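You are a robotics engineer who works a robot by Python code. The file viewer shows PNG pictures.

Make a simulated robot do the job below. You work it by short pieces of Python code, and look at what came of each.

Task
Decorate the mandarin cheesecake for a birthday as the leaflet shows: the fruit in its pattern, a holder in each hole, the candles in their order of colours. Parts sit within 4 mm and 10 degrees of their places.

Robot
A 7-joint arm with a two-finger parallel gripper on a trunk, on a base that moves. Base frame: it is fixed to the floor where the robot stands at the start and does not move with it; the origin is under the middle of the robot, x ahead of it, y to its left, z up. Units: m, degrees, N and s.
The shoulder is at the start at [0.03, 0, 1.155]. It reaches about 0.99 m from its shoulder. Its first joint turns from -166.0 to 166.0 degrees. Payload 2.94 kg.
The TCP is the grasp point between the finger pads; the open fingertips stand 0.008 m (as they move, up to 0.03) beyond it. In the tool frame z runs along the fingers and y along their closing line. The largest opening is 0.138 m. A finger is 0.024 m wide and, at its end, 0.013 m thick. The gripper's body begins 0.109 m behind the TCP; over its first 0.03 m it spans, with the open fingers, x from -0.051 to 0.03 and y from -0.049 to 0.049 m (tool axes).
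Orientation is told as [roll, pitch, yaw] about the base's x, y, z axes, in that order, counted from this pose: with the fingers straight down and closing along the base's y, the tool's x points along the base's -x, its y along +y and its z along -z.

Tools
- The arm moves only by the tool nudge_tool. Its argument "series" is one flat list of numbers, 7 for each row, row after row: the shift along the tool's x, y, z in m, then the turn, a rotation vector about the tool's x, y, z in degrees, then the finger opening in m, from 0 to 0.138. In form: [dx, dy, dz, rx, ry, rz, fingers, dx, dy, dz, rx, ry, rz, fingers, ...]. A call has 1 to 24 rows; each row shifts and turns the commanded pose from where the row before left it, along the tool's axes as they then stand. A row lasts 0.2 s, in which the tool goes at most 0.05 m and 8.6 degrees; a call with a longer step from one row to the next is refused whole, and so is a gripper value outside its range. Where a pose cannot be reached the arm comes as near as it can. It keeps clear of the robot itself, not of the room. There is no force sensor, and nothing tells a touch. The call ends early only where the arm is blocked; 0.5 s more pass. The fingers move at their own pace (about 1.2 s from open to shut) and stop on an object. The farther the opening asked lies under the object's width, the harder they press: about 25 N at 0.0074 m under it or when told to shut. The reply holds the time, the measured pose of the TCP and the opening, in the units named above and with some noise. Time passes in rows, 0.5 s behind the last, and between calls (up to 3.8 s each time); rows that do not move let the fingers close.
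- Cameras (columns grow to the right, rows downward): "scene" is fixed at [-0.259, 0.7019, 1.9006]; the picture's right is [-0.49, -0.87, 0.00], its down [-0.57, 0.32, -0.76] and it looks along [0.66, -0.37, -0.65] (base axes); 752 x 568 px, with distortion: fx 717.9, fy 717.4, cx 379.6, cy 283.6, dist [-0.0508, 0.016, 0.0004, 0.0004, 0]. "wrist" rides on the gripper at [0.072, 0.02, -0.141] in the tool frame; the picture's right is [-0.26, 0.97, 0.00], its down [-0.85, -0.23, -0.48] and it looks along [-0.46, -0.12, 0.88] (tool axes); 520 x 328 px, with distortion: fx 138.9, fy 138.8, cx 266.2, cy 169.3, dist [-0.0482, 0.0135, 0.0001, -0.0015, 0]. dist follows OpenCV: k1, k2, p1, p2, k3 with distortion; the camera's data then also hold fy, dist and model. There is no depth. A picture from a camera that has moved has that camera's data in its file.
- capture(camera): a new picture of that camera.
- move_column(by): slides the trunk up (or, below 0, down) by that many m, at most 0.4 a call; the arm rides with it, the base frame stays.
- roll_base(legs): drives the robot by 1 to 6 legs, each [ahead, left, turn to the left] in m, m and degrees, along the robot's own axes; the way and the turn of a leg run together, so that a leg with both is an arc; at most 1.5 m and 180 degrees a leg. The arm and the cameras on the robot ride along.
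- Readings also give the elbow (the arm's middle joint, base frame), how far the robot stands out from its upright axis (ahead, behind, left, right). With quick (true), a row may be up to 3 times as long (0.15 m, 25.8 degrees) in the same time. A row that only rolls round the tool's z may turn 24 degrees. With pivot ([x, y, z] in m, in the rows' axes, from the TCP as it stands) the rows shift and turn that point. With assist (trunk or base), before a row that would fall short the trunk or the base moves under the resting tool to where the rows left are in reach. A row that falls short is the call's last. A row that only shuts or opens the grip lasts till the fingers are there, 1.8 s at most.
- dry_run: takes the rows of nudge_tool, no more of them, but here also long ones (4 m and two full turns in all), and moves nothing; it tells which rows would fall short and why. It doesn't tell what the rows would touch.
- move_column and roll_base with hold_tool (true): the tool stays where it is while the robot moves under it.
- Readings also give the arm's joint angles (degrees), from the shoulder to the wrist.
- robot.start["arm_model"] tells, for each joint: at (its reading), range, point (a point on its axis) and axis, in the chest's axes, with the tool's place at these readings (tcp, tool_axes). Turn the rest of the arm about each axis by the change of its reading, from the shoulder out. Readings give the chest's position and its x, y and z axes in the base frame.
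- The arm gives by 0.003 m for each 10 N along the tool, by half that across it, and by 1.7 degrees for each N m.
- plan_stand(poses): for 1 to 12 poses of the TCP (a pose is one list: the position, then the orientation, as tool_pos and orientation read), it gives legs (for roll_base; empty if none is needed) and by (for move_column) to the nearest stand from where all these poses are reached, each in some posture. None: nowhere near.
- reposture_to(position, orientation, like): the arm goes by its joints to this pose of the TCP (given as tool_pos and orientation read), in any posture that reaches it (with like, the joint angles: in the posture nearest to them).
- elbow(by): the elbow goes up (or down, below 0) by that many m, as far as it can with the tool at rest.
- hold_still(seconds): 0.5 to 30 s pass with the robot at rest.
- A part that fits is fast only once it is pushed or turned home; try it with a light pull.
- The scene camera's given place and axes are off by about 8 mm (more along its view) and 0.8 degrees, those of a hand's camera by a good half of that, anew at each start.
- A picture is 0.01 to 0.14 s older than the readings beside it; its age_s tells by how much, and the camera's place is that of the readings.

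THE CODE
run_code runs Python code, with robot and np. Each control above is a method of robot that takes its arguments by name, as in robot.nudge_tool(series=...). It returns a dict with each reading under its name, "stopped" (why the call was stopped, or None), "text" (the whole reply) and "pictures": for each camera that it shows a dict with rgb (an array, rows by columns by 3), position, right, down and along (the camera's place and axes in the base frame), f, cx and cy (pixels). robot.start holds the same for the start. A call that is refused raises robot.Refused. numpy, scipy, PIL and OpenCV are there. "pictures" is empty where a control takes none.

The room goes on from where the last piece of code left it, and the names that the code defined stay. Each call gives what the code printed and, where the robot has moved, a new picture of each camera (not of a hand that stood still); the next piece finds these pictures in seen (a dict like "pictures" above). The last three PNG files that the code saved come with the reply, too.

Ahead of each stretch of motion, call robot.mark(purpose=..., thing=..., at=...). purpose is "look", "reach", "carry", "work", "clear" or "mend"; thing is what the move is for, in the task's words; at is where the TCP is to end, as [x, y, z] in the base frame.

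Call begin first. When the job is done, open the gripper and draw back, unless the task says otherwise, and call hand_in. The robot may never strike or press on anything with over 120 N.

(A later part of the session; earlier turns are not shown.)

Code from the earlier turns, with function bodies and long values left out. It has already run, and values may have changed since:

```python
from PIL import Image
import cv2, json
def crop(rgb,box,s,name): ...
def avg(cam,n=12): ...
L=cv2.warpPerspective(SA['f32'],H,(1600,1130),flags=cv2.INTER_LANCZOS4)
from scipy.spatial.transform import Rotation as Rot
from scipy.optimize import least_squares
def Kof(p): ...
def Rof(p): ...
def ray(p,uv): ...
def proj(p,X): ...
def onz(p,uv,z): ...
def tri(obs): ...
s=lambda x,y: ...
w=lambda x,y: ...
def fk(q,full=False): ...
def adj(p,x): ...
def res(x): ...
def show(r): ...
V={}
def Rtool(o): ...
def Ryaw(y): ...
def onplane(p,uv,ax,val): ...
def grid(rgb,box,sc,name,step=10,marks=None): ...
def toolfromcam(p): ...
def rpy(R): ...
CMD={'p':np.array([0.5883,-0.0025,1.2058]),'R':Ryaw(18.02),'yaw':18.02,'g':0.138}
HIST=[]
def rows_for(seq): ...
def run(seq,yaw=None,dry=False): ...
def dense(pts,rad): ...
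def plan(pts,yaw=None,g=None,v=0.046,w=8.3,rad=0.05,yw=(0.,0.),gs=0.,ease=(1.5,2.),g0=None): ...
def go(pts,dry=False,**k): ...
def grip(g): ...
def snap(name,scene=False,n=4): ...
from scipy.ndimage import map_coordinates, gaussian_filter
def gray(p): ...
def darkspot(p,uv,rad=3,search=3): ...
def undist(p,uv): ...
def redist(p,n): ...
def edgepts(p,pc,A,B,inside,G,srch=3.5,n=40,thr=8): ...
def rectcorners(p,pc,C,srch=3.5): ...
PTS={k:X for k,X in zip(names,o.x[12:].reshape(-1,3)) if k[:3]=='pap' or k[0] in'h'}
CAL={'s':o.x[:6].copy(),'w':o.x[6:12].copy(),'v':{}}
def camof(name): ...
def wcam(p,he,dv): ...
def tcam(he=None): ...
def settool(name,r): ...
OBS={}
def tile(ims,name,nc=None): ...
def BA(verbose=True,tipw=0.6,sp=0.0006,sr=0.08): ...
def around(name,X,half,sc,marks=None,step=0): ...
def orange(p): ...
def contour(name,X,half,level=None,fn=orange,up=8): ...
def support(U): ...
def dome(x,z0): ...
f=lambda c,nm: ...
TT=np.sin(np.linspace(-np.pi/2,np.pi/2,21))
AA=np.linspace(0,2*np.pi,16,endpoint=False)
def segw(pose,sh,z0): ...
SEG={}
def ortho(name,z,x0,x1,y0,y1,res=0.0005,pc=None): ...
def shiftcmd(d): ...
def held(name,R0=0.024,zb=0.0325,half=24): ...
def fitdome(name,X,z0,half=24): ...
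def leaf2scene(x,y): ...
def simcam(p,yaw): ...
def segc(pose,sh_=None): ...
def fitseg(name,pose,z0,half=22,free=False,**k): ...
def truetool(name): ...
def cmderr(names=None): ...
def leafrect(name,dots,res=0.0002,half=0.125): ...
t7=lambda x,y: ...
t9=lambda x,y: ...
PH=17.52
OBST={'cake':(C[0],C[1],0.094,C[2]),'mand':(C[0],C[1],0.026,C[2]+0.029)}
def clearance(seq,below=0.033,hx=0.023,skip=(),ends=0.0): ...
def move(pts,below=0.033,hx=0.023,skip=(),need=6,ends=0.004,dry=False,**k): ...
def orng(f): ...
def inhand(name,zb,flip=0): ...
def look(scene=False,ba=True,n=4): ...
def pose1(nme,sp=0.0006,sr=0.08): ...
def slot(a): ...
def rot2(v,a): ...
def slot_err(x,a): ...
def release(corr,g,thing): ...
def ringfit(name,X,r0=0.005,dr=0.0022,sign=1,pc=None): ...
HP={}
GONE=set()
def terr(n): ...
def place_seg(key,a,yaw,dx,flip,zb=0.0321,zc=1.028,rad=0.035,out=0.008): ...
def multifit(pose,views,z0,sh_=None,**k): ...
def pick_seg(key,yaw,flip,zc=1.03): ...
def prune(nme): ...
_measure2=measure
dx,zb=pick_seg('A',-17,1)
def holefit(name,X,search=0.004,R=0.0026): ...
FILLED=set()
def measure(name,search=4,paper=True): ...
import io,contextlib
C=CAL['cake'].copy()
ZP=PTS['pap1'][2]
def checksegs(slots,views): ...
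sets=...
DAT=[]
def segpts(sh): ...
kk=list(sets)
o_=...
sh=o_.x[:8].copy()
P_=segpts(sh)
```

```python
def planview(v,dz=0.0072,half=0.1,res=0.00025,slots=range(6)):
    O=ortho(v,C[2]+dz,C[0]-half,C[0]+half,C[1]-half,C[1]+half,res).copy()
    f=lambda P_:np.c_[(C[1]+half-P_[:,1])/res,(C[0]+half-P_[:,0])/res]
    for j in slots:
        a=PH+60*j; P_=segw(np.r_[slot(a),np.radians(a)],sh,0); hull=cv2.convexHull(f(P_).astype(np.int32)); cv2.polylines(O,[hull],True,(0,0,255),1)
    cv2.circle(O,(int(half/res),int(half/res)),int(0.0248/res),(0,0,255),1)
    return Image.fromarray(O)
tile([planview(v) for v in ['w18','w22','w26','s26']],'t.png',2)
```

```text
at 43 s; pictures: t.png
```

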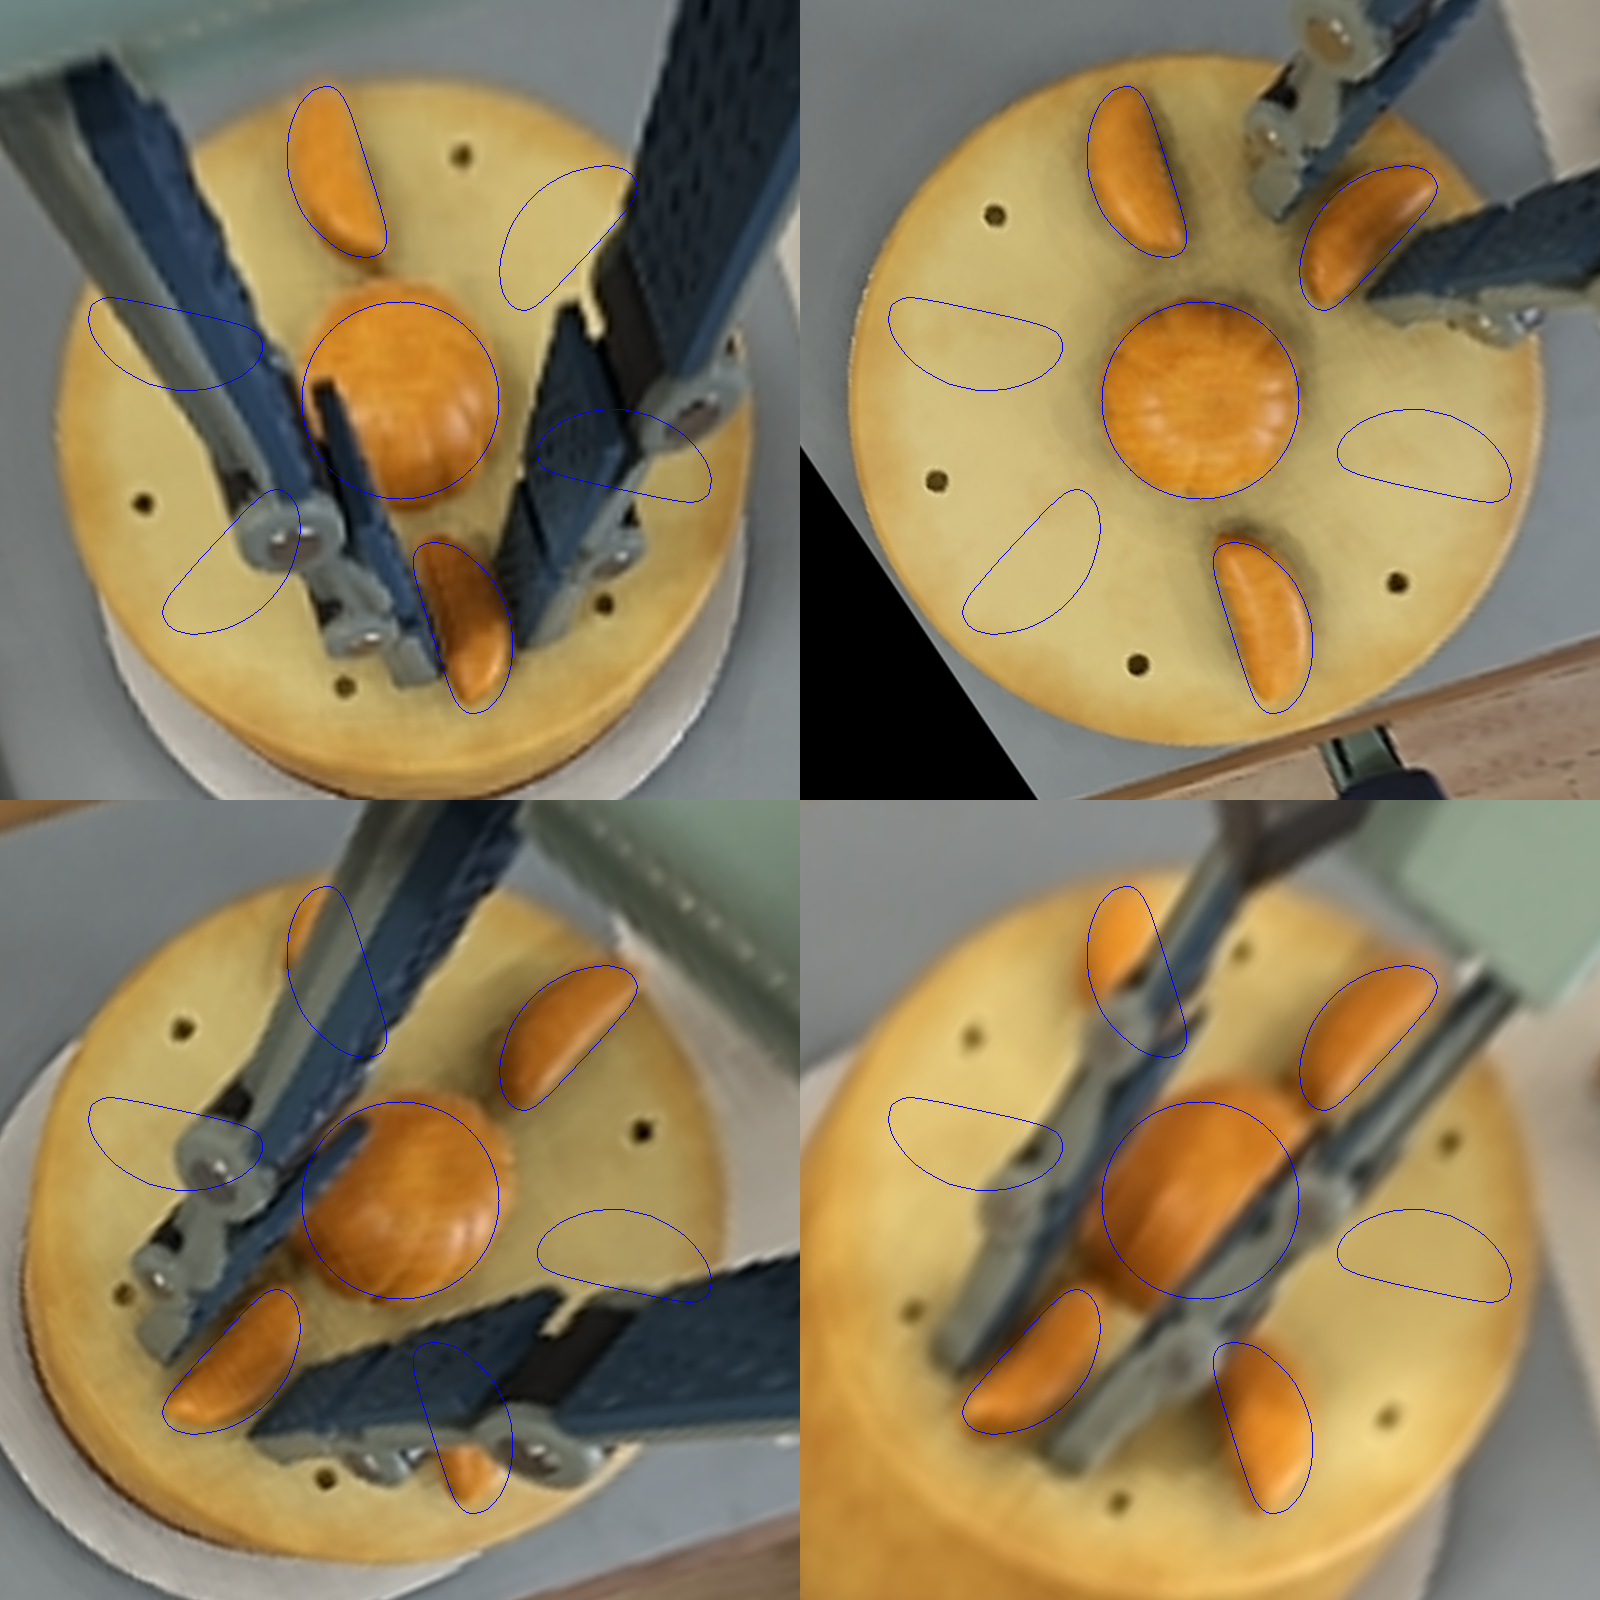

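```python
sh=np.array([0.0414,0.0187,0.0147,0.0035,0.3988,0.0078]); shiftcmd([0.0005,0.0001,0.0002])
dx,zb=pick_seg('D',46,1,zc=1.04); print(dx,zb)
place_seg('D',PH+240,PH+60+1,dx+0.0005,1,zb=zb+0.0003,zc=1.028)
```

```text
clearance {'mand': 11}
t 46.0 rows 15 cmd [ 0.7218 -0.1204  0.9205] err mm [ 1.3  0.2 -1.4] ori [0.0, 0.0, 45.9] w 0.0354 q [5.1, 44.4, -29.6, 92.5, 26.5, 50.3, -72.8]
w27 cam-tool err mm [ 0.7 -0.4 -0. ] rpy [-0.11  0.17 46.02]
w27 ['h2', 'h3', 'h4', 'pap1', 'pap3', 'pap4']
true-cmd mm [ 0.9 -0.4 -0.7] px [0.1 0.1 0.  0.1 0.1 0.1]
w27 seg [ 0.7207 -0.1205] 226.2 res 0.46 moved mm [-1.1 -0.1] -0.2
before closing [-1.197   1.6442] tip height 0.0015451975837456056
t 47.4 rows 1 cmd [ 0.7218 -0.1204  0.9205] err mm [ 1.4  0.6 -1.4] ori [-0.1, -0.1, 46.2] w 0.0185 q [5.2, 44.3, -29.4, 92.7, 26.6, 50.0, -73.0]
w28 cam-tool err mm [ 0.6 -0.9 -0.2] rpy [-0.02  0.02 46.06]
w28 ['h2', 'h3', 'h4', 'pap1', 'pap3', 'pap4']
true-cmd mm [ 1.3 -0.4 -1.6] px [0.  0.1 0.1 0.1 0.1 0.1]
w28 in hand mm [-2.   0.1] deg -5.8 res 0.28
-0.0015955980406049605 0.030579062865702
clearance {'mand': 15, 'sF': 15, 'sB': 11}
t 49.5 rows 9 cmd [0.616  0.0001 0.9849] err mm [-0.2  2.3  0.1] ori [0.0, 0.1, 78.8] w 0.0185 q [-11.6, 22.6, -27.4, 114.5, 14.2, 46.1, -84.6]
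w29 cam-tool err mm [-0.7  1.5  1. ] rpy [ 0.01  0.06 78.71]
w29 ['h1', 'h2', 'h4', 'h6', 'pap1', 'pap4', 'H1']
true-cmd mm [0.4 1.1 1.5] px [0.2 0.2 0.2 0.1 0.1 0.2 0.2]
w29 in hand mm [-2.2  0.3] deg -6.3 res 0.38
slot error: radial -1.2 tangential 0.1 mm, 1.2 deg
t 50.3 rows 1 cmd [0.616  0.0001 0.9849] err mm [ 1.   1.1 -0.4] ori [-0.1, -0.2, 78.9] w 0.0309 q [-11.5, 22.6, -27.3, 114.4, 14.2, 46.2, -84.8]
w30 cam-tool err mm [1.7 0.8 1.2] rpy [-0.11 -0.02 78.87]
w30 ['h1', 'h4', 'h6', 'pap1', 'pap4', 'H1']
true-cmd mm [0.8 0.3 1. ] px [0.1 0.2 0.1 0.1 0.2 0.2]
w30 seg [0.6153 0.0003] 256.3 res 0.21 moved mm [-0.5  1.3] -1.2
slot error: radial -1.2 tangential -0.7 mm, -1.2 deg
at 50 s; pictures: scene, wrist, w.png
```

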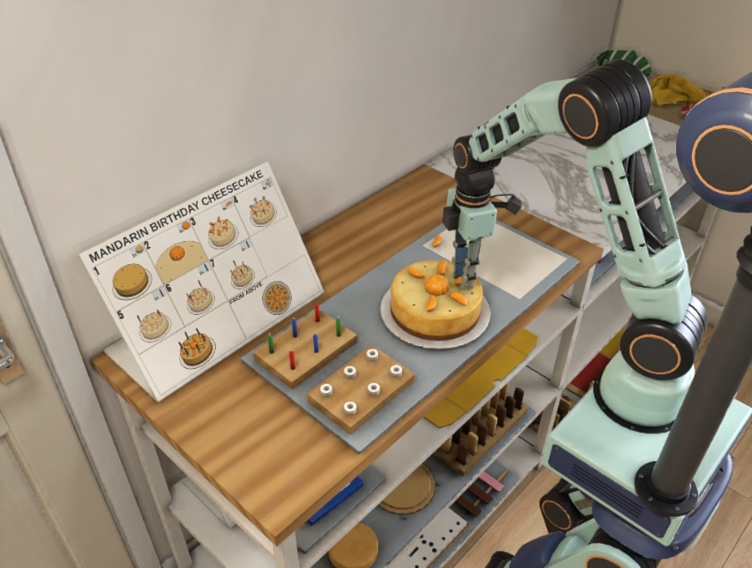

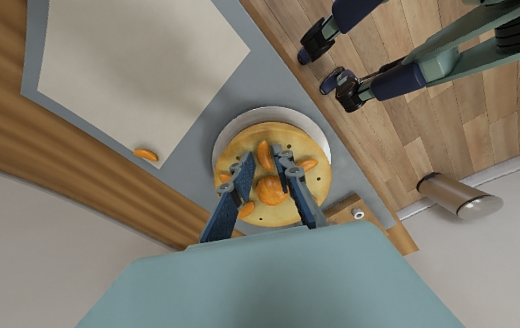

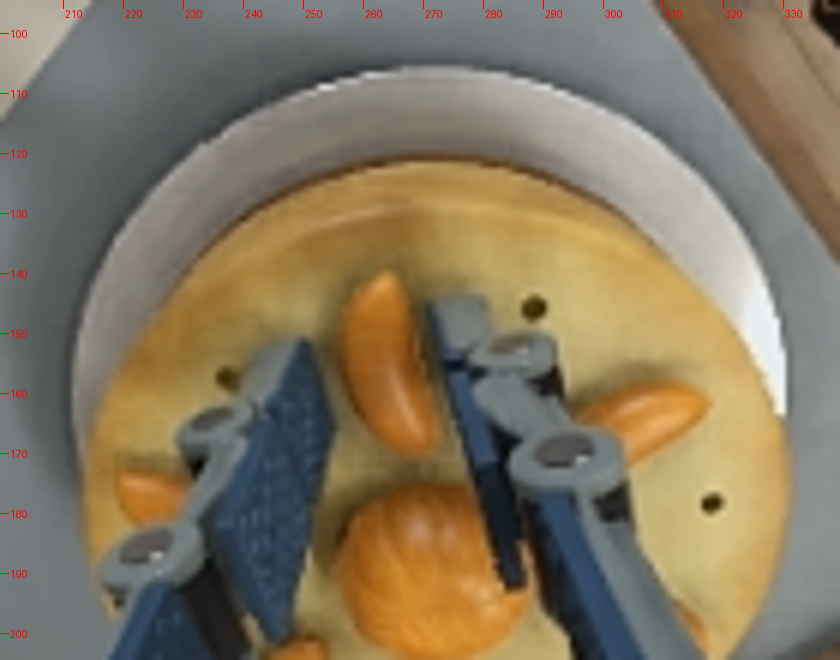

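```python
dx,zb=pick_seg('C',132,0,zc=1.04); print(dx,zb)
place_seg('C',PH+60,PH+60+1,dx,0,zb=zb+0.0005,zc=1.035)
```

```text
clearance {'sB': 18}
t 52.8 rows 11 cmd [ 0.8232 -0.0765  0.9205] err mm [ 0.  -0.2 -0.5] ori [-0.1, 0.1, 132.1] w 0.036 q [13.8, 55.4, -13.1, 65.0, 12.3, 60.9, -141.4]
w31 cam-tool err mm [ 1.  -1.8  0.3] rpy [ -0.07   0.14 132.  ]
w31 ['pap3', 'pap4']
w31 seg [ 0.8245 -0.0781] 133.8 res 0.75 moved mm [ 1.3 -1.6] 1.6
before closing [-0.9951 -0.2284] tip height 0.0020866877344440926
t 54.2 rows 1 cmd [ 0.8232 -0.0765  0.9205] err mm [ 0.5 -1.4 -1.5] ori [-0.1, 0.1, 132.2] w 0.0185 q [13.8, 55.3, -13.1, 65.1, 12.2, 60.7, -141.5]
w32 cam-tool err mm [ 0.8 -1.6 -1.2] rpy [  0.05   0.19 132.21]
w32 ['pap3', 'pap4']
w32 in hand mm [-0.6 -0.3] deg -0.5 res 0.27
-0.0007891832113823773 0.030831362764191406
clearance {'mand': 11}
t 56.7 rows 11 cmd [0.6412 0.1138 0.9853] err mm [-0.3  0.4 -1. ] ori [0.0, 0.1, 78.6] w 0.0185 q [-21.0, 29.0, -24.6, 104.1, 15.2, 50.2, -71.2]
w33 cam-tool err mm [ 0.9 -1.  -0.4] rpy [-0.15  0.12 78.54]
w33 ['h1', 'h2', 'h3', 'h6', 'pap4', 'H1', 'H4']
true-cmd mm [ 0.3 -0.3  0.7] px [0.1 0.1 0.1 0.2 0.1 0.1 0.1]
w33 in hand mm [-1.8 -0.8] deg -1.3 res 0.94
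slot error: radial -0.2 tangential -0.3 mm, 1.1 deg
t 57.3 rows 1 cmd [0.6412 0.1138 0.9853] err mm [-0.1  0.3 -0.5] ori [0.0, 0.1, 78.5] w 0.0313 q [-21.0, 28.9, -24.7, 104.1, 15.2, 50.2, -71.1]
w34 cam-tool err mm [ 1.1 -1.1  0.1] rpy [-0.17  0.09 78.43]
w34 ['h1', 'h2', 'h3', 'h6', 'pap4', 'H1', 'H2', 'H3', 'H5']
true-cmd mm [ 0.5 -0.4  0.5] px [0.1 0.1 0.1 0.1 0.  0.1 0.  0.2 0.2]
w34 seg [0.6412 0.1126] 78.0 res 0.45 moved mm [ 0.1 -0.4] 0.5
slot error: radial -0.4 tangential -0.2 mm, 0.5 deg
at 57 s; pictures: scene, wrist, w.png
```

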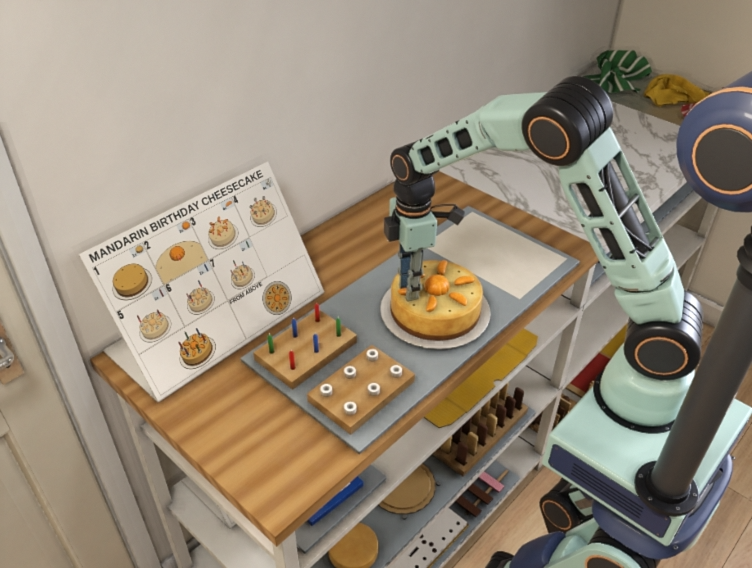

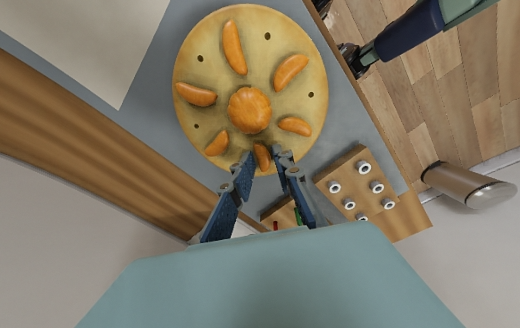

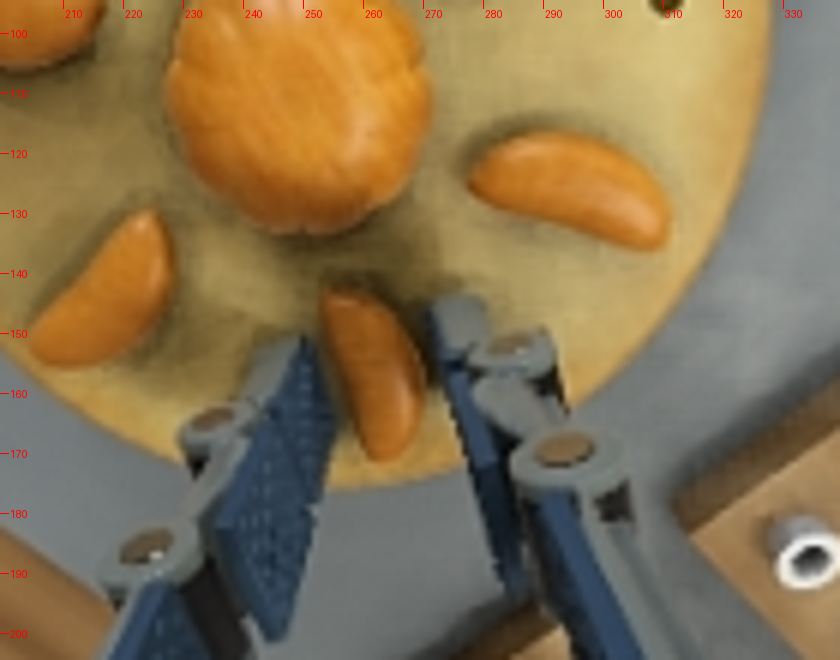

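```python
BA(False); C=CAL['cake'].copy(); ZP=PTS['pap1'][2]
PL={}
for j in range(6):
    a=PH+60*j; x,c=fitseg('w34',np.r_[slot(a),np.radians(a)],C[2],half=34 if j in(3,4,5) else 26,fn=orng,level=0.25); slot_err(x,a); PL[j]=x
shT=np.array([0.044,0.0192,0.016,0.0046,0.43,0.0072])
FR=np.vstack([segw(PL[j],shT,0) for j in range(6)])
def fingerclear(P_,yaw,g,tipz=0.003,th=0.013):
    Q=FR[FR[:,2]>tipz]; d=Rot.from_euler('z',-yaw,degrees=True).apply(Q-[P_[0],P_[1],0])
    return np.hypot(np.maximum(np.abs(d[:,0])-0.012,0),np.maximum(np.abs(np.abs(d[:,1])-g/2-th/2)-th/2,0)).min()
HY={}
for i,y0 in zip(range(1,7),[-42.5,17.5,77.5,-42.5,17.5,77.5]):
    k='h%d'%i; ys=y0+np.arange(-20,21,1); cl=np.array([min(fingerclear(PTS[k],y,g) for g in(0.021,0.027)) for y in ys]); HY[k]=ys[cl.argmax()]; print(k,PTS[k],HY[k],cl.max().round(4),cl[::5].round(4))
print([ringfit(v,PTS['H4'],r0=0.0105,sign=-1)[1] for v in ['w14','w15','w16','w12']],[ringfit(v,PTS['H4'],r0=0.0057)[1] for v in ['w14','w15','w16','w12']])
for k in HP: print(k,PTS[k])
tile([planview('w34'),Image.fromarray(np.clip(L,0,255).astype(np.uint8)).crop((1440,100,1590,200)).resize((750,500),Image.BICUBIC)],'t.png')
```

```text
cost 56.5 scene [-1.4  5.9  2.2] [ 0.07  0.57 -0.29] wrist [ 3.4  2.7 -3. ] [-0.01  0.3   0.01] sd [0.2 0.5 0.9] [0.04 0.04 0.05]
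cam in tool [ 0.0702  0.0228 -0.1449] tips [(0.1379, np.float64(0.0081)), (0.08, np.float64(0.0264))]
cake [0.6283 0.0561 0.9546] r 0.0709 ang [-132.5  -72.4  -12.5   47.6  107.5  167.6]
w34 seg [0.6842 0.0732] 16.3 res 0.35 moved mm [ 0.2 -0.5] -1.3
slot error: radial 0.1 tangential -0.5 mm, -1.3 deg
w34 seg [0.641  0.1126] 78.0 res 0.44 moved mm [ 0.1 -0.5] 0.4
slot error: radial -0.4 tangential -0.2 mm, 0.4 deg
w34 seg [0.588  0.0945] 136.9 res 0.24 moved mm [ 2.8 -1.1] -0.6
slot error: radial -2.8 tangential -1.1 mm, -0.6 deg
w34 seg [0.5757 0.0401] 195.3 res 0.43 moved mm [3.1 1.6] -2.2
slot error: radial -3.4 tangential -0.6 mm, -2.2 deg
w34 seg [0.6153 0.0018] 257.3 res 0.39 moved mm [-0.3  2.7] -0.3
slot error: radial -2.6 tangential -0.9 mm, -0.3 deg
w34 seg [0.6735 0.0154] 313.2 res 1.06 moved mm [ 2.1 -1.3] -4.4
slot error: radial 2.4 tangential 0.5 mm, -4.4 deg
h1 [0.5805 0.0039 0.9546] -37.5 0.0027 [0.     0.     0.     0.0005 0.0018 0.0027 0.0007 0.0001 0.    ]
h2 [ 0.6497 -0.0115  0.9545] 19.5 0.0044 [0.     0.0006 0.0014 0.0023 0.004  0.0035 0.0014 0.0007 0.    ]
h3 [0.6975 0.0407 0.9546] 81.5 0.0035 [0.     0.     0.     0.0013 0.0022 0.0031 0.0014 0.     0.    ]
h4 [0.6761 0.1084 0.9546] -37.5 0.0035 [0.     0.     0.0001 0.0012 0.0019 0.0035 0.0018 0.0005 0.0004]
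h5 [0.6069 0.1238 0.9546] 23.5 0.0029 [0.     0.     0.     0.0008 0.0015 0.0028 0.0021 0.     0.    ]
h6 [0.5591 0.0714 0.9545] 82.5 0.0036 [0.     0.     0.0003 0.001  0.0019 0.0036 0.0016 0.0008 0.0002]
[np.float64(0.010482640730584093), np.float64(0.010572838589198363), np.float64(0.010583950358567996), np.float64(0.010574750515720039)] [np.float64(0.00584944623803122), np.float64(0.005839164099858378), np.float64(0.0058849631277188225), np.float64(0.006018204496526915)]
H1 [0.5013 0.2257 0.9235]
H2 [0.4831 0.2829 0.9236]
H3 [0.4649 0.3402 0.9236]
H4 [0.5584 0.2436 0.9236]
H5 [0.5403 0.3009 0.9236]
H6 [0.5221 0.3582 0.9236]
at 57 s; pictures: t.png
```

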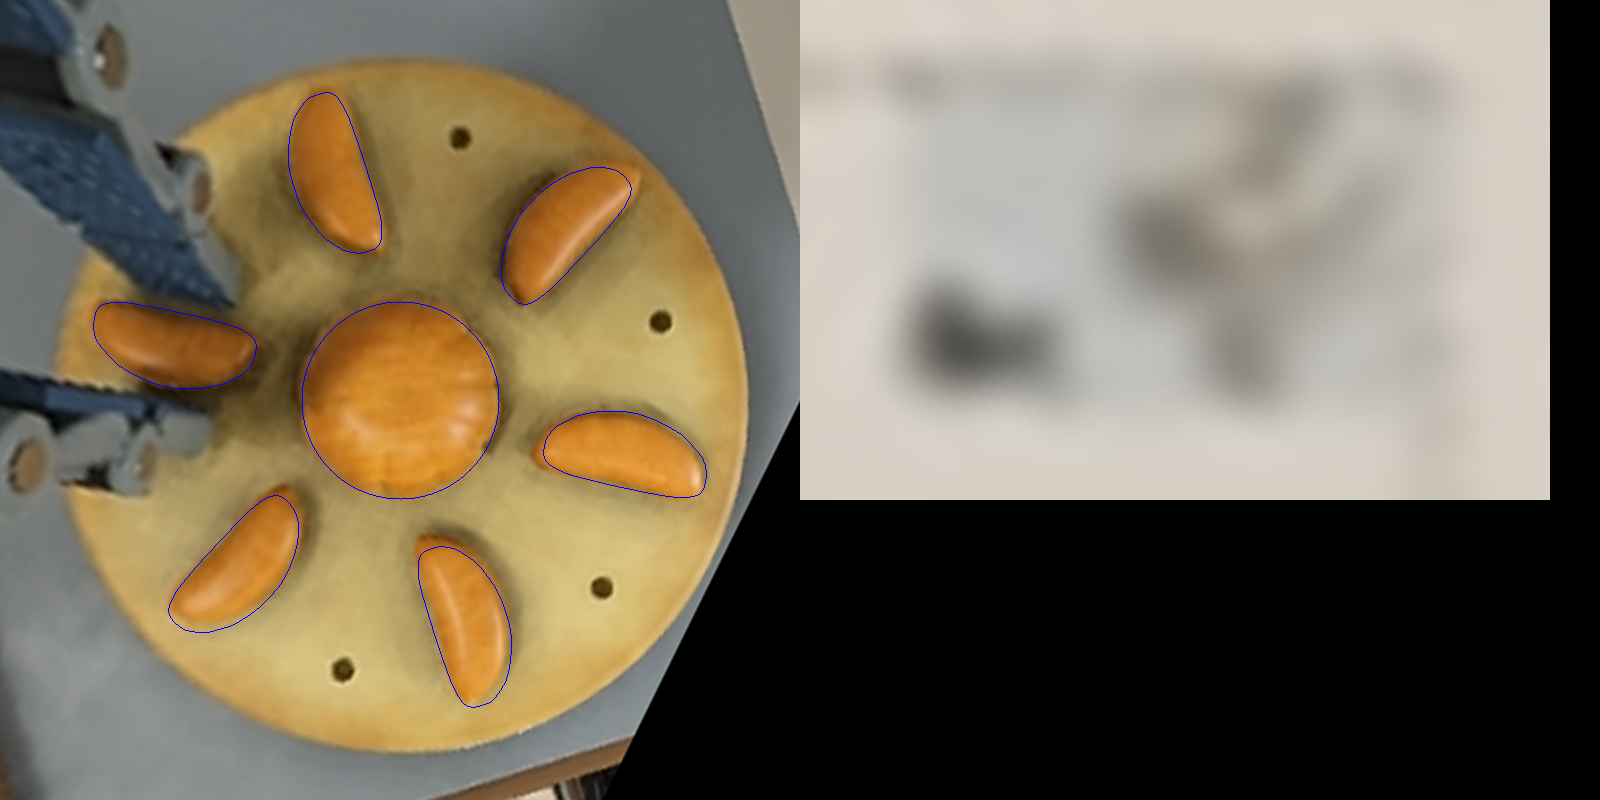

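```python
ZR=0.9105; ZH=0.9236
for j in range(6):
    for t_ in(-0.012,0,0.012): OBST['f%d_%g'%(j,t_)]=(*(PL[j][:2]+rot2([t_,0],np.degrees(PL[j][2]))),0.0105,C[2]+0.016)
for k in [k for k in OBST if k[0]=='s']: del OBST[k]
def settle(seq,n=1): return seq+[seq[-1]]*n
def move(pts,below=0.033,hx=0.023,skip=(),need=6,ends=0.004,dry=False,hold=0,**k):
    seq,yaw=plan(pts,**k); cl=clearance(seq,below,hx,skip,ends); print('clearance',{k_:v for k_,v in cl.items() if v<13})
    if dry: print(run(seq,yaw,True)); return
    assert all(v>=need for v in cl.values()),'too close'
    t=run(seq,yaw,True); assert t.startswith('every row'),t
    return run(settle(seq,hold),yaw)
def ring(n,X):
    """top of a holder: centre (x, y) at the given height, and the height from its outer radius"""
    a=ringfit(n,X,r0=0.0058); return a
key='H4'; P_=PTS[key][:2]; zg=ZR+0.0327
robot.mark(purpose='reach',thing='candle holder',at=[*P_,zg])
move([[*CMD['p'][:2],1.03],[*P_,1.015],[*P_,zg]],yaw=HY['h3'],g=0.034,gs=0.045,yw=(0.035,0.03),rad=0.04,hx=0.012,below=0.03,ends=0.01,ease=(1.5,3),hold=1)
GONE.add(key); n=look(); tp,tR=truetool(n); a=ring(n,PTS[key]); print(a, 'rel',rot2(a[0][:2]-tp[:2],-CMD['yaw'])*1e3,tp)
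grid(V[n]['f32'],(220,115,310,195),10,'w.png',10)
```

```text
clearance {'f1_-0.012': 12, 'f1_0': 12, 'f1_0.012': 12}
t 59.2 rows 9 cmd [0.5584 0.2436 0.9432] err mm [ 0.8 -0.7 -2.4] ori [0.0, 0.1, 81.6] w 0.0342 q [-35.7, 31.5, -19.7, 107.5, 14.9, 43.6, -55.7]
w35 cam-tool err mm [ 0.3 -1.1 -1.4] rpy [ 0.09  0.04 81.62]
w35 ['h4', 'h5', 'H1', 'H2', 'H3']
true-cmd mm [ 1.4 -1.5 -0.2] px [0.1 0.2 0.1 0.  0.1]
(array([0.5587, 0.2439, 0.9236]), np.float64(0.005779915707361786), np.float64(8.202533771925957e-05), np.int64(32)) rel [1.552  1.3711] [0.5598 0.2422 0.943 ]
at 59 s; pictures: scene, wrist, w.png
```

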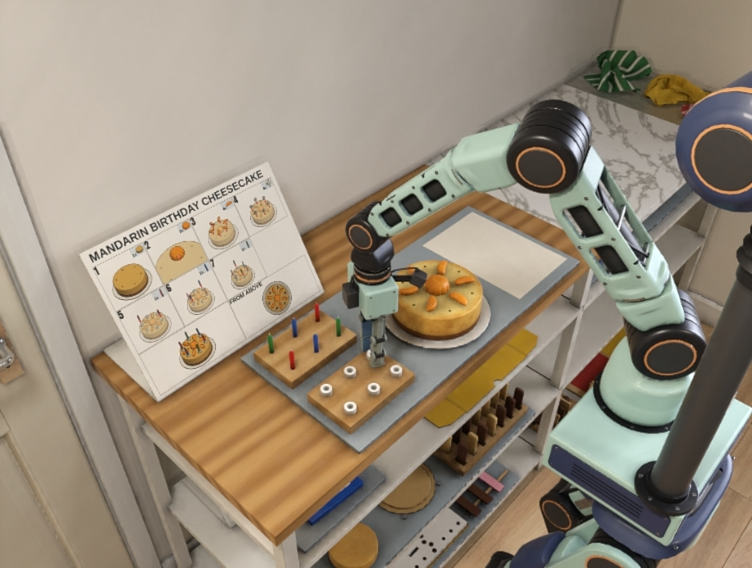

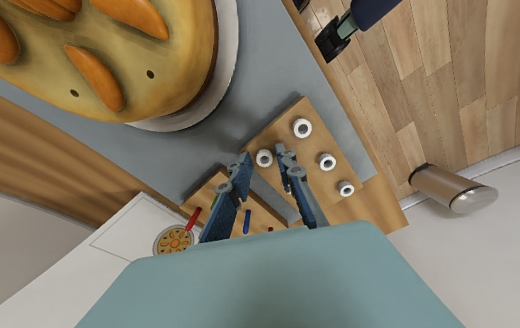

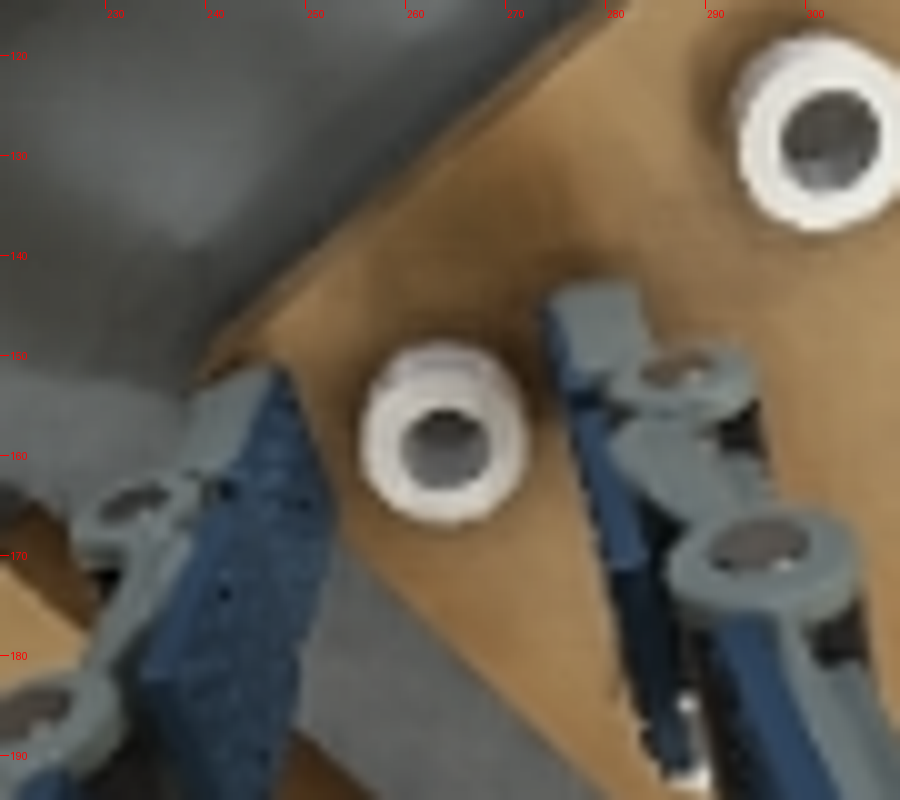

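```python
def inring(n,zrel):
    """holder's top centre in the tool's yaw frame, given how far it lies below the TCP"""
    tp,tR=truetool(n); a=ringfit(n,tp+tR@[0,0,zrel],r0=0.0058)
    if a is None: print('no ring'); return None
    d=tR.T@(a[0]-tp); d=np.array([-d[0],d[1]]); print(n,'ring in hand mm',(d*1e3).round(2),'r',round(a[1]*1e3,2),'res',round(a[2]*1e3,2),a[3]); return d,a
p=CMD['p']+np.r_[(a[0][:2]-tp[:2])*0.9,0]
run([(p,CMD['R'],CMD['g']),(p,CMD['R'],0.012)])
n=look(); ZREL=truetool(n)[0][2]-ZH; print(ZREL); d=inring(n,ZREL)
grid(V[n]['f32'],(220,115,310,195),10,'w.png',10)
```

```text
t 60.1 rows 2 cmd [0.5574 0.2452 0.9432] err mm [ 0.6  0.5 -0.4] ori [-0.1, 0.0, 81.5] w 0.0199 q [-36.1, 31.5, -19.7, 107.5, 14.8, 43.5, -55.2]
w36 cam-tool err mm [ 0.3 -1.4  0.3] rpy [-0.1   0.14 81.53]
w36 ['h4', 'h5', 'H1', 'H2', 'H3']
true-cmd mm [ 1.  -0.8 -0.3] px [0.1 0.1 0.1 0.1 0.1]
0.019268299026833136
no ring
at 60 s; pictures: scene, wrist, w.png
```

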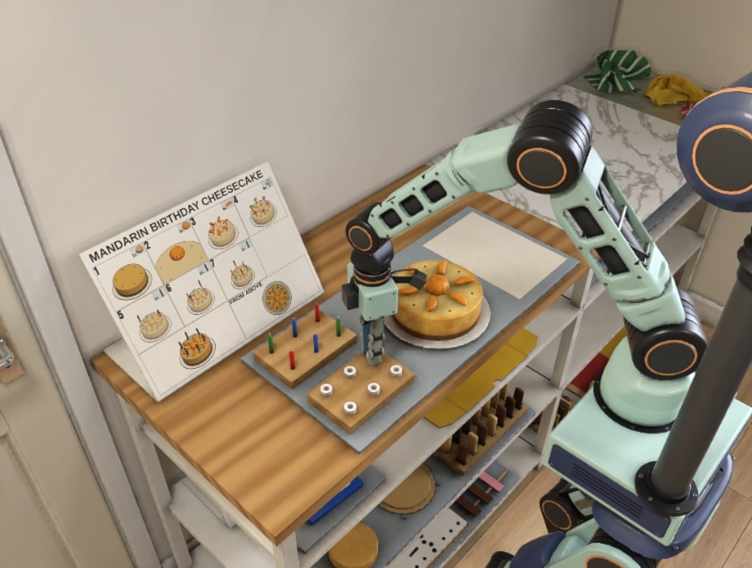

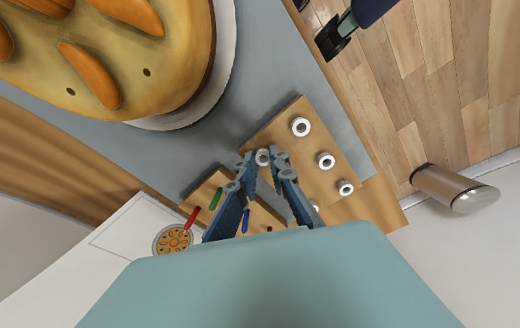

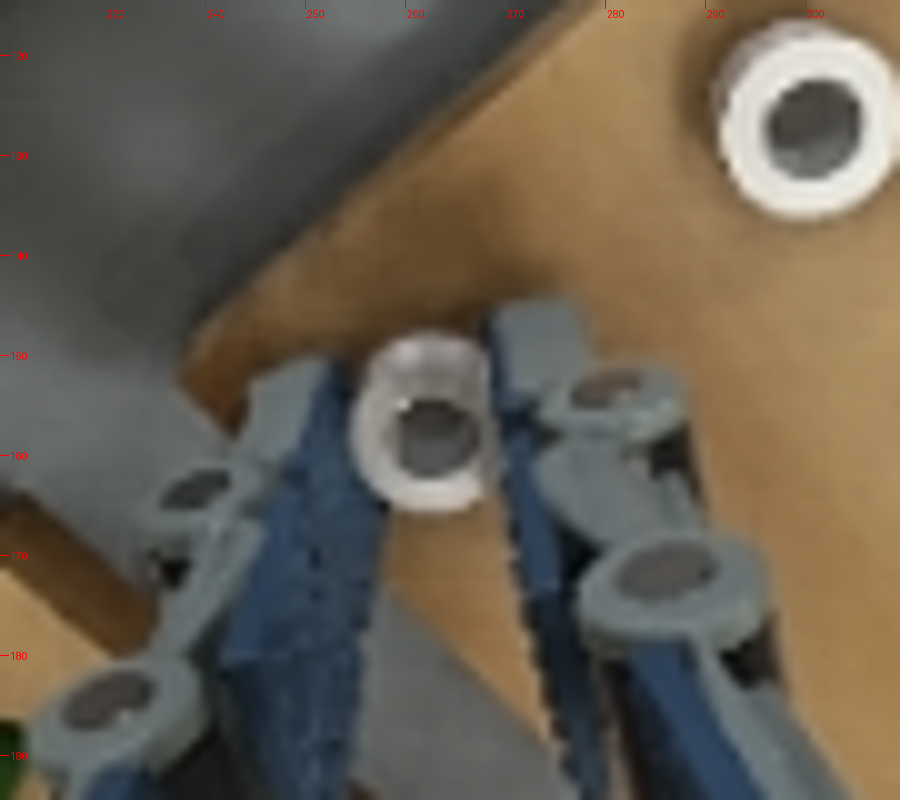

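```python
def ringfit(name,X,r0=0.005,dr=0.0022,sign=1,pc=None,bright=95,con=22):
    p=V[name]; pc=pc or camof(name); G=p['f32'][...,2]; an=np.linspace(0,2*np.pi,36,endpoint=False); X=np.array(X,float)
    for it in range(3):
        rr=np.linspace(r0-dr,r0+dr,45); P_=X+np.stack([np.outer(np.cos(an),rr),np.outer(np.sin(an),rr),np.zeros((36,45))],-1)
        if ((X-pc['position'])@Rof(pc))[2]<0.03: return None
        U=proj(pc,P_.reshape(-1,3))
        if U.min()<2 or U[:,0].max()>G.shape[1]-3 or U[:,1].max()>G.shape[0]-3: return None
        val=map_coordinates(G,[U[:,1],U[:,0]],order=3).reshape(36,45); d=sign*np.gradient(val,axis=1); k=d.argmax(1)
        ok=(k>0)&(k<44)&(val.max(1)>bright)&(val.max(1)-val.min(1)>con)
        if ok.sum()<22: return None
        Q=P_[np.arange(36),k][ok,:2]
        o=least_squares(lambda x:np.linalg.norm(Q-x[:2],axis=1)-x[2],np.r_[X[:2],r0],loss='soft_l1',f_scale=0.0002,x_scale=.01); X[:2]=o.x[:2]
    return X,o.x[2],np.median(np.abs(o.fun)),ok.sum()
d,a=inring(n,ZREL)
hk='h3'; T=PTS[hk][:2]-rot2(d,CMD['yaw']); ZSEAT=C[2]+(ZH-ZR)+ZREL; print(ZSEAT)
robot.mark(purpose='carry',thing='candle holder',at=[*T,ZSEAT])
move([[*CMD['p'][:2],1.045],[*T,1.05],[*T,ZSEAT+0.026]],rad=0.04,hx=0.012,below=0.052,ends=0.012,ease=(3,3),hold=1,skip=['H4'])
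n=look(True); d,a=inring(n,ZREL); print('ring-hole mm',(a[0][:2]-PTS[hk][:2])*1e3)
tp=truetool(n)[0]
tile([grid(V[n]['f32'],(220,115,310,195),9,None,10),around('s'+n,tp-[0,0,0.035],24,15,marks=[[*a[0][:2],a[0][2]-0.0131-z] for z in(0,.005,.01,.015,.02)])],'t.png')
```

```text
w36 ring in hand mm [-0.33  0.52] r 5.66 res 0.24 34
0.986927148447472
clearance {'mand': 12}
t 62.7 rows 12 cmd [0.698  0.041  1.0129] err mm [-1.2  0.9 -3.1] ori [-0.1, 0.0, 81.5] w 0.0192 q [-11.2, 31.7, -26.2, 94.9, 16.0, 57.1, -83.8]
w37 cam-tool err mm [-1.2  0.4 -1.6] rpy [-0.09  0.05 81.58]
w37 ['h1', 'h2', 'h5', 'h6', 'pap4', 'H1', 'H2', 'H3', 'H5']
true-cmd mm [-1.  -0.2 -1.8] px [0.1 0.1 0.1 0.1 0.2 0.  0.1 0.1 0.1]
w37 ring in hand mm [-0.34  0.07] r 5.72 res 0.13 23
ring-hole mm [-0.55  -0.312]
at 63 s; pictures: scene, wrist, t.png
```

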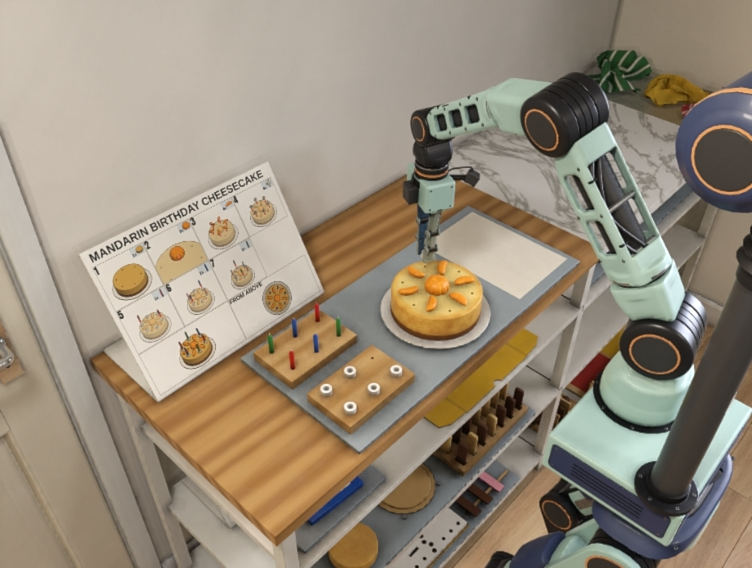

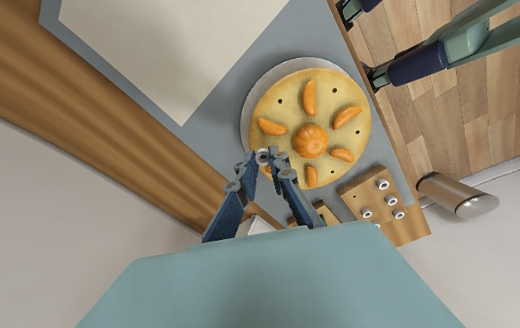

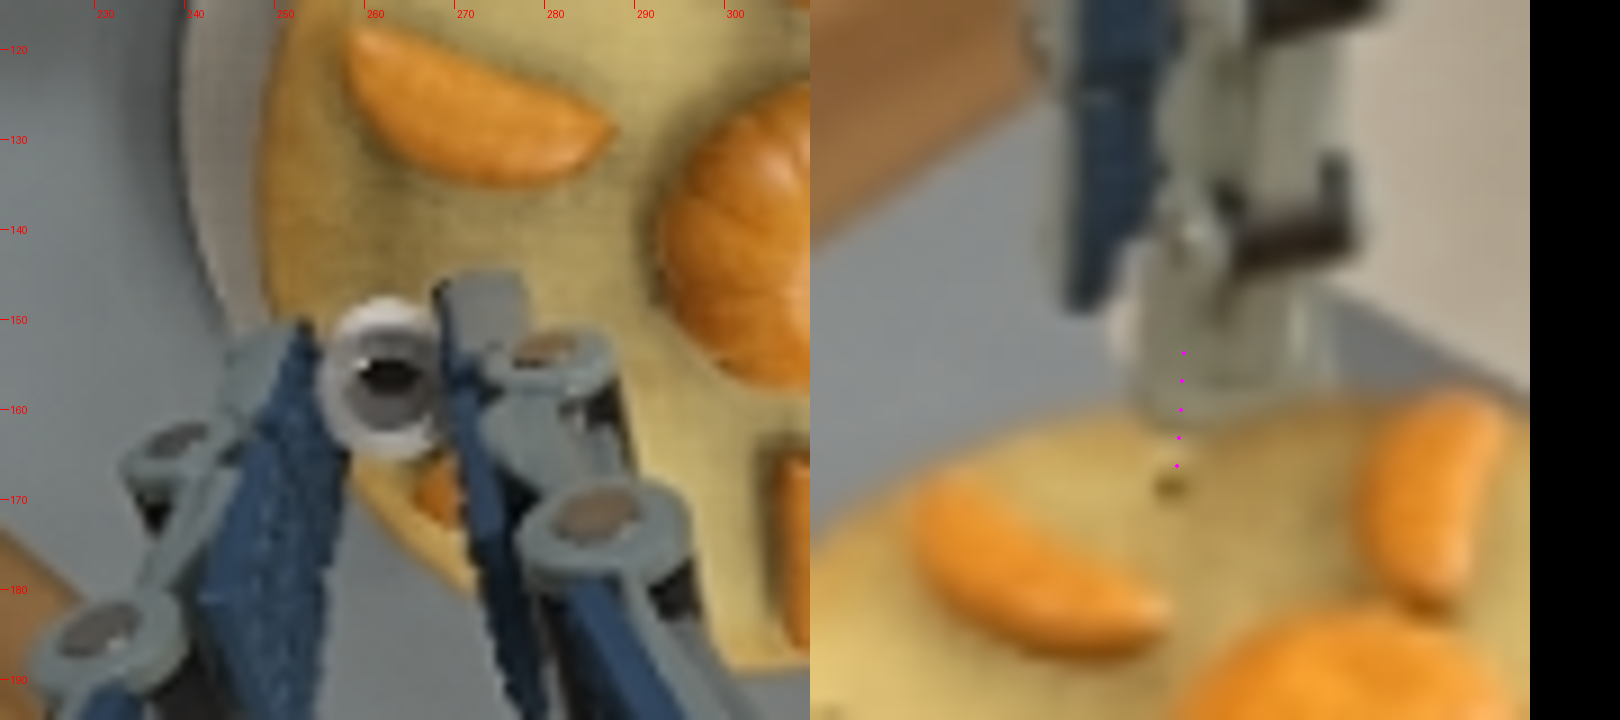

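```python
def state(n,hk,zrel):
    tp,tR=truetool(n); r_=inring(n,zrel); top=tp[2]-zrel
    print('true-cmd',((tp-CMD['p'])*1e3).round(1),'cup bottom above cake mm',round((top-(ZH-ZR)-PTS[hk][2])*1e3,1),'ring-hole',None if r_ is None else ((r_[1][0][:2]-PTS[hk][:2])*1e3).round(1),'w',HIST[-1][2]['gripper_width'])
    return tp,r_
FILLED.add(hk)
er=PTS[hk][:2]-a[0][:2]; T=CMD['p'][:2]+er
robot.mark(purpose='carry',thing='candle holder',at=[*T,ZSEAT])
z0=CMD['p'][2]
run([(np.r_[T,z0-dz],CMD['R'],CMD['g']) for dz in(0.002,0.005,0.008,0.011)])
n=look(True); tp,r_=state(n,hk,ZREL)
tile([grid(V[n]['f32'],(220,115,310,195),9,None,10),around('s'+n,tp-[0,0,0.035],24,15)],'t.png')
```

```text
t 64.0 rows 4 cmd [0.6986 0.0413 1.0019] err mm [ 0.3  1.5 -1.6] ori [-0.1, 0.0, 81.5] w 0.0192 q [-10.8, 32.7, -25.7, 95.0, 16.4, 56.1, -84.0]
w38 cam-tool err mm [-0.  -0.6  0. ] rpy [-0.02  0.06 81.6 ]
w38 ['h1', 'h2', 'h5', 'h6', 'pap4', 'H1', 'H2', 'H3', 'H5']
true-cmd mm [ 0.4 -0.1 -0.9] px [0.1 0.1 0.1 0.1 0.1 0.  0.1 0.1 0.1]
w38 ring in hand mm [-0.36  0.01] r 5.68 res 0.13 23
true-cmd [ 0.4 -0.1 -0.9] cup bottom above cake mm 14.1 ring-hole [1.5 0.2] w 0.0192
at 64 s; pictures: scene, wrist, t.png
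```

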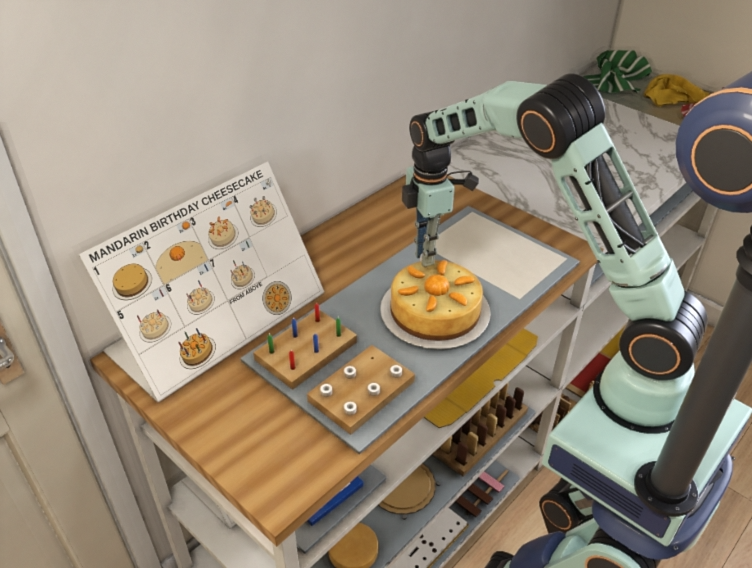

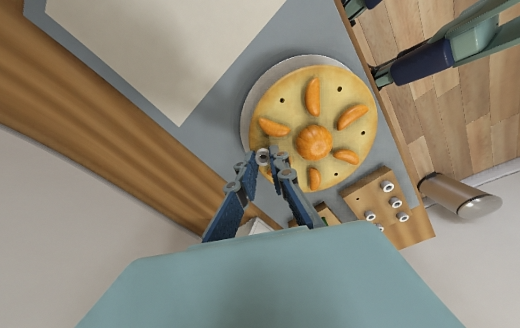

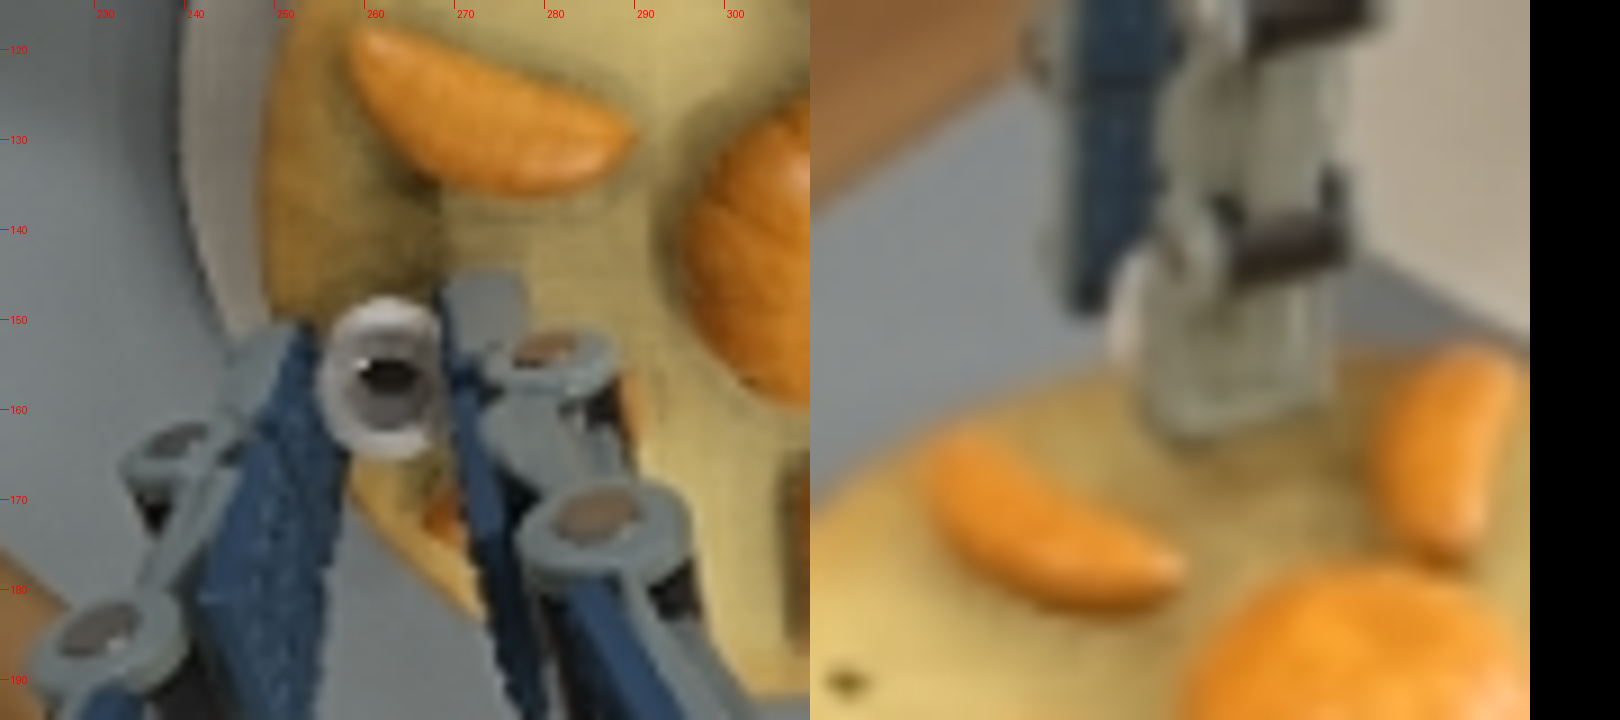

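```python
T=CMD['p'][:2]+[-0.0012,-0.0002]; z0=CMD['p'][2]
run([(np.r_[T,z0-dz],CMD['R'],CMD['g']) for dz in(0.001,0.0035,0.006)])
n=look(True); tp,r_=state(n,hk,ZREL)
tile([grid(V[n]['f32'],(220,115,310,195),9,None,10),around('s'+n,tp-[0,0,0.035],24,15)],'t.png')
```

```text
t 64.9 rows 3 cmd [0.6974 0.0411 0.9959] err mm [-0.1  1.4 -1.7] ori [-0.1, 0.0, 81.5] w 0.0192 q [-10.7, 33.1, -25.5, 95.4, 16.6, 55.2, -84.1]
w39 cam-tool err mm [1.2 1.8 0.3] rpy [-0.07  0.1  81.5 ]
w39 ['h1', 'h2', 'h5', 'h6', 'pap4', 'H1', 'H3', 'H5']
true-cmd mm [ 1.   0.5 -0.8] px [0.  0.  0.1 0.1 0.1 0.  0.1 0.1]
w39 ring in hand mm [-0.33 -0.19] r 5.57 res 0.06 22
true-cmd [ 1.   0.5 -0.8] cup bottom above cake mm 8.2 ring-hole [1.1 0.5] w 0.0192
at 65 s; pictures: scene, wrist, t.png
```

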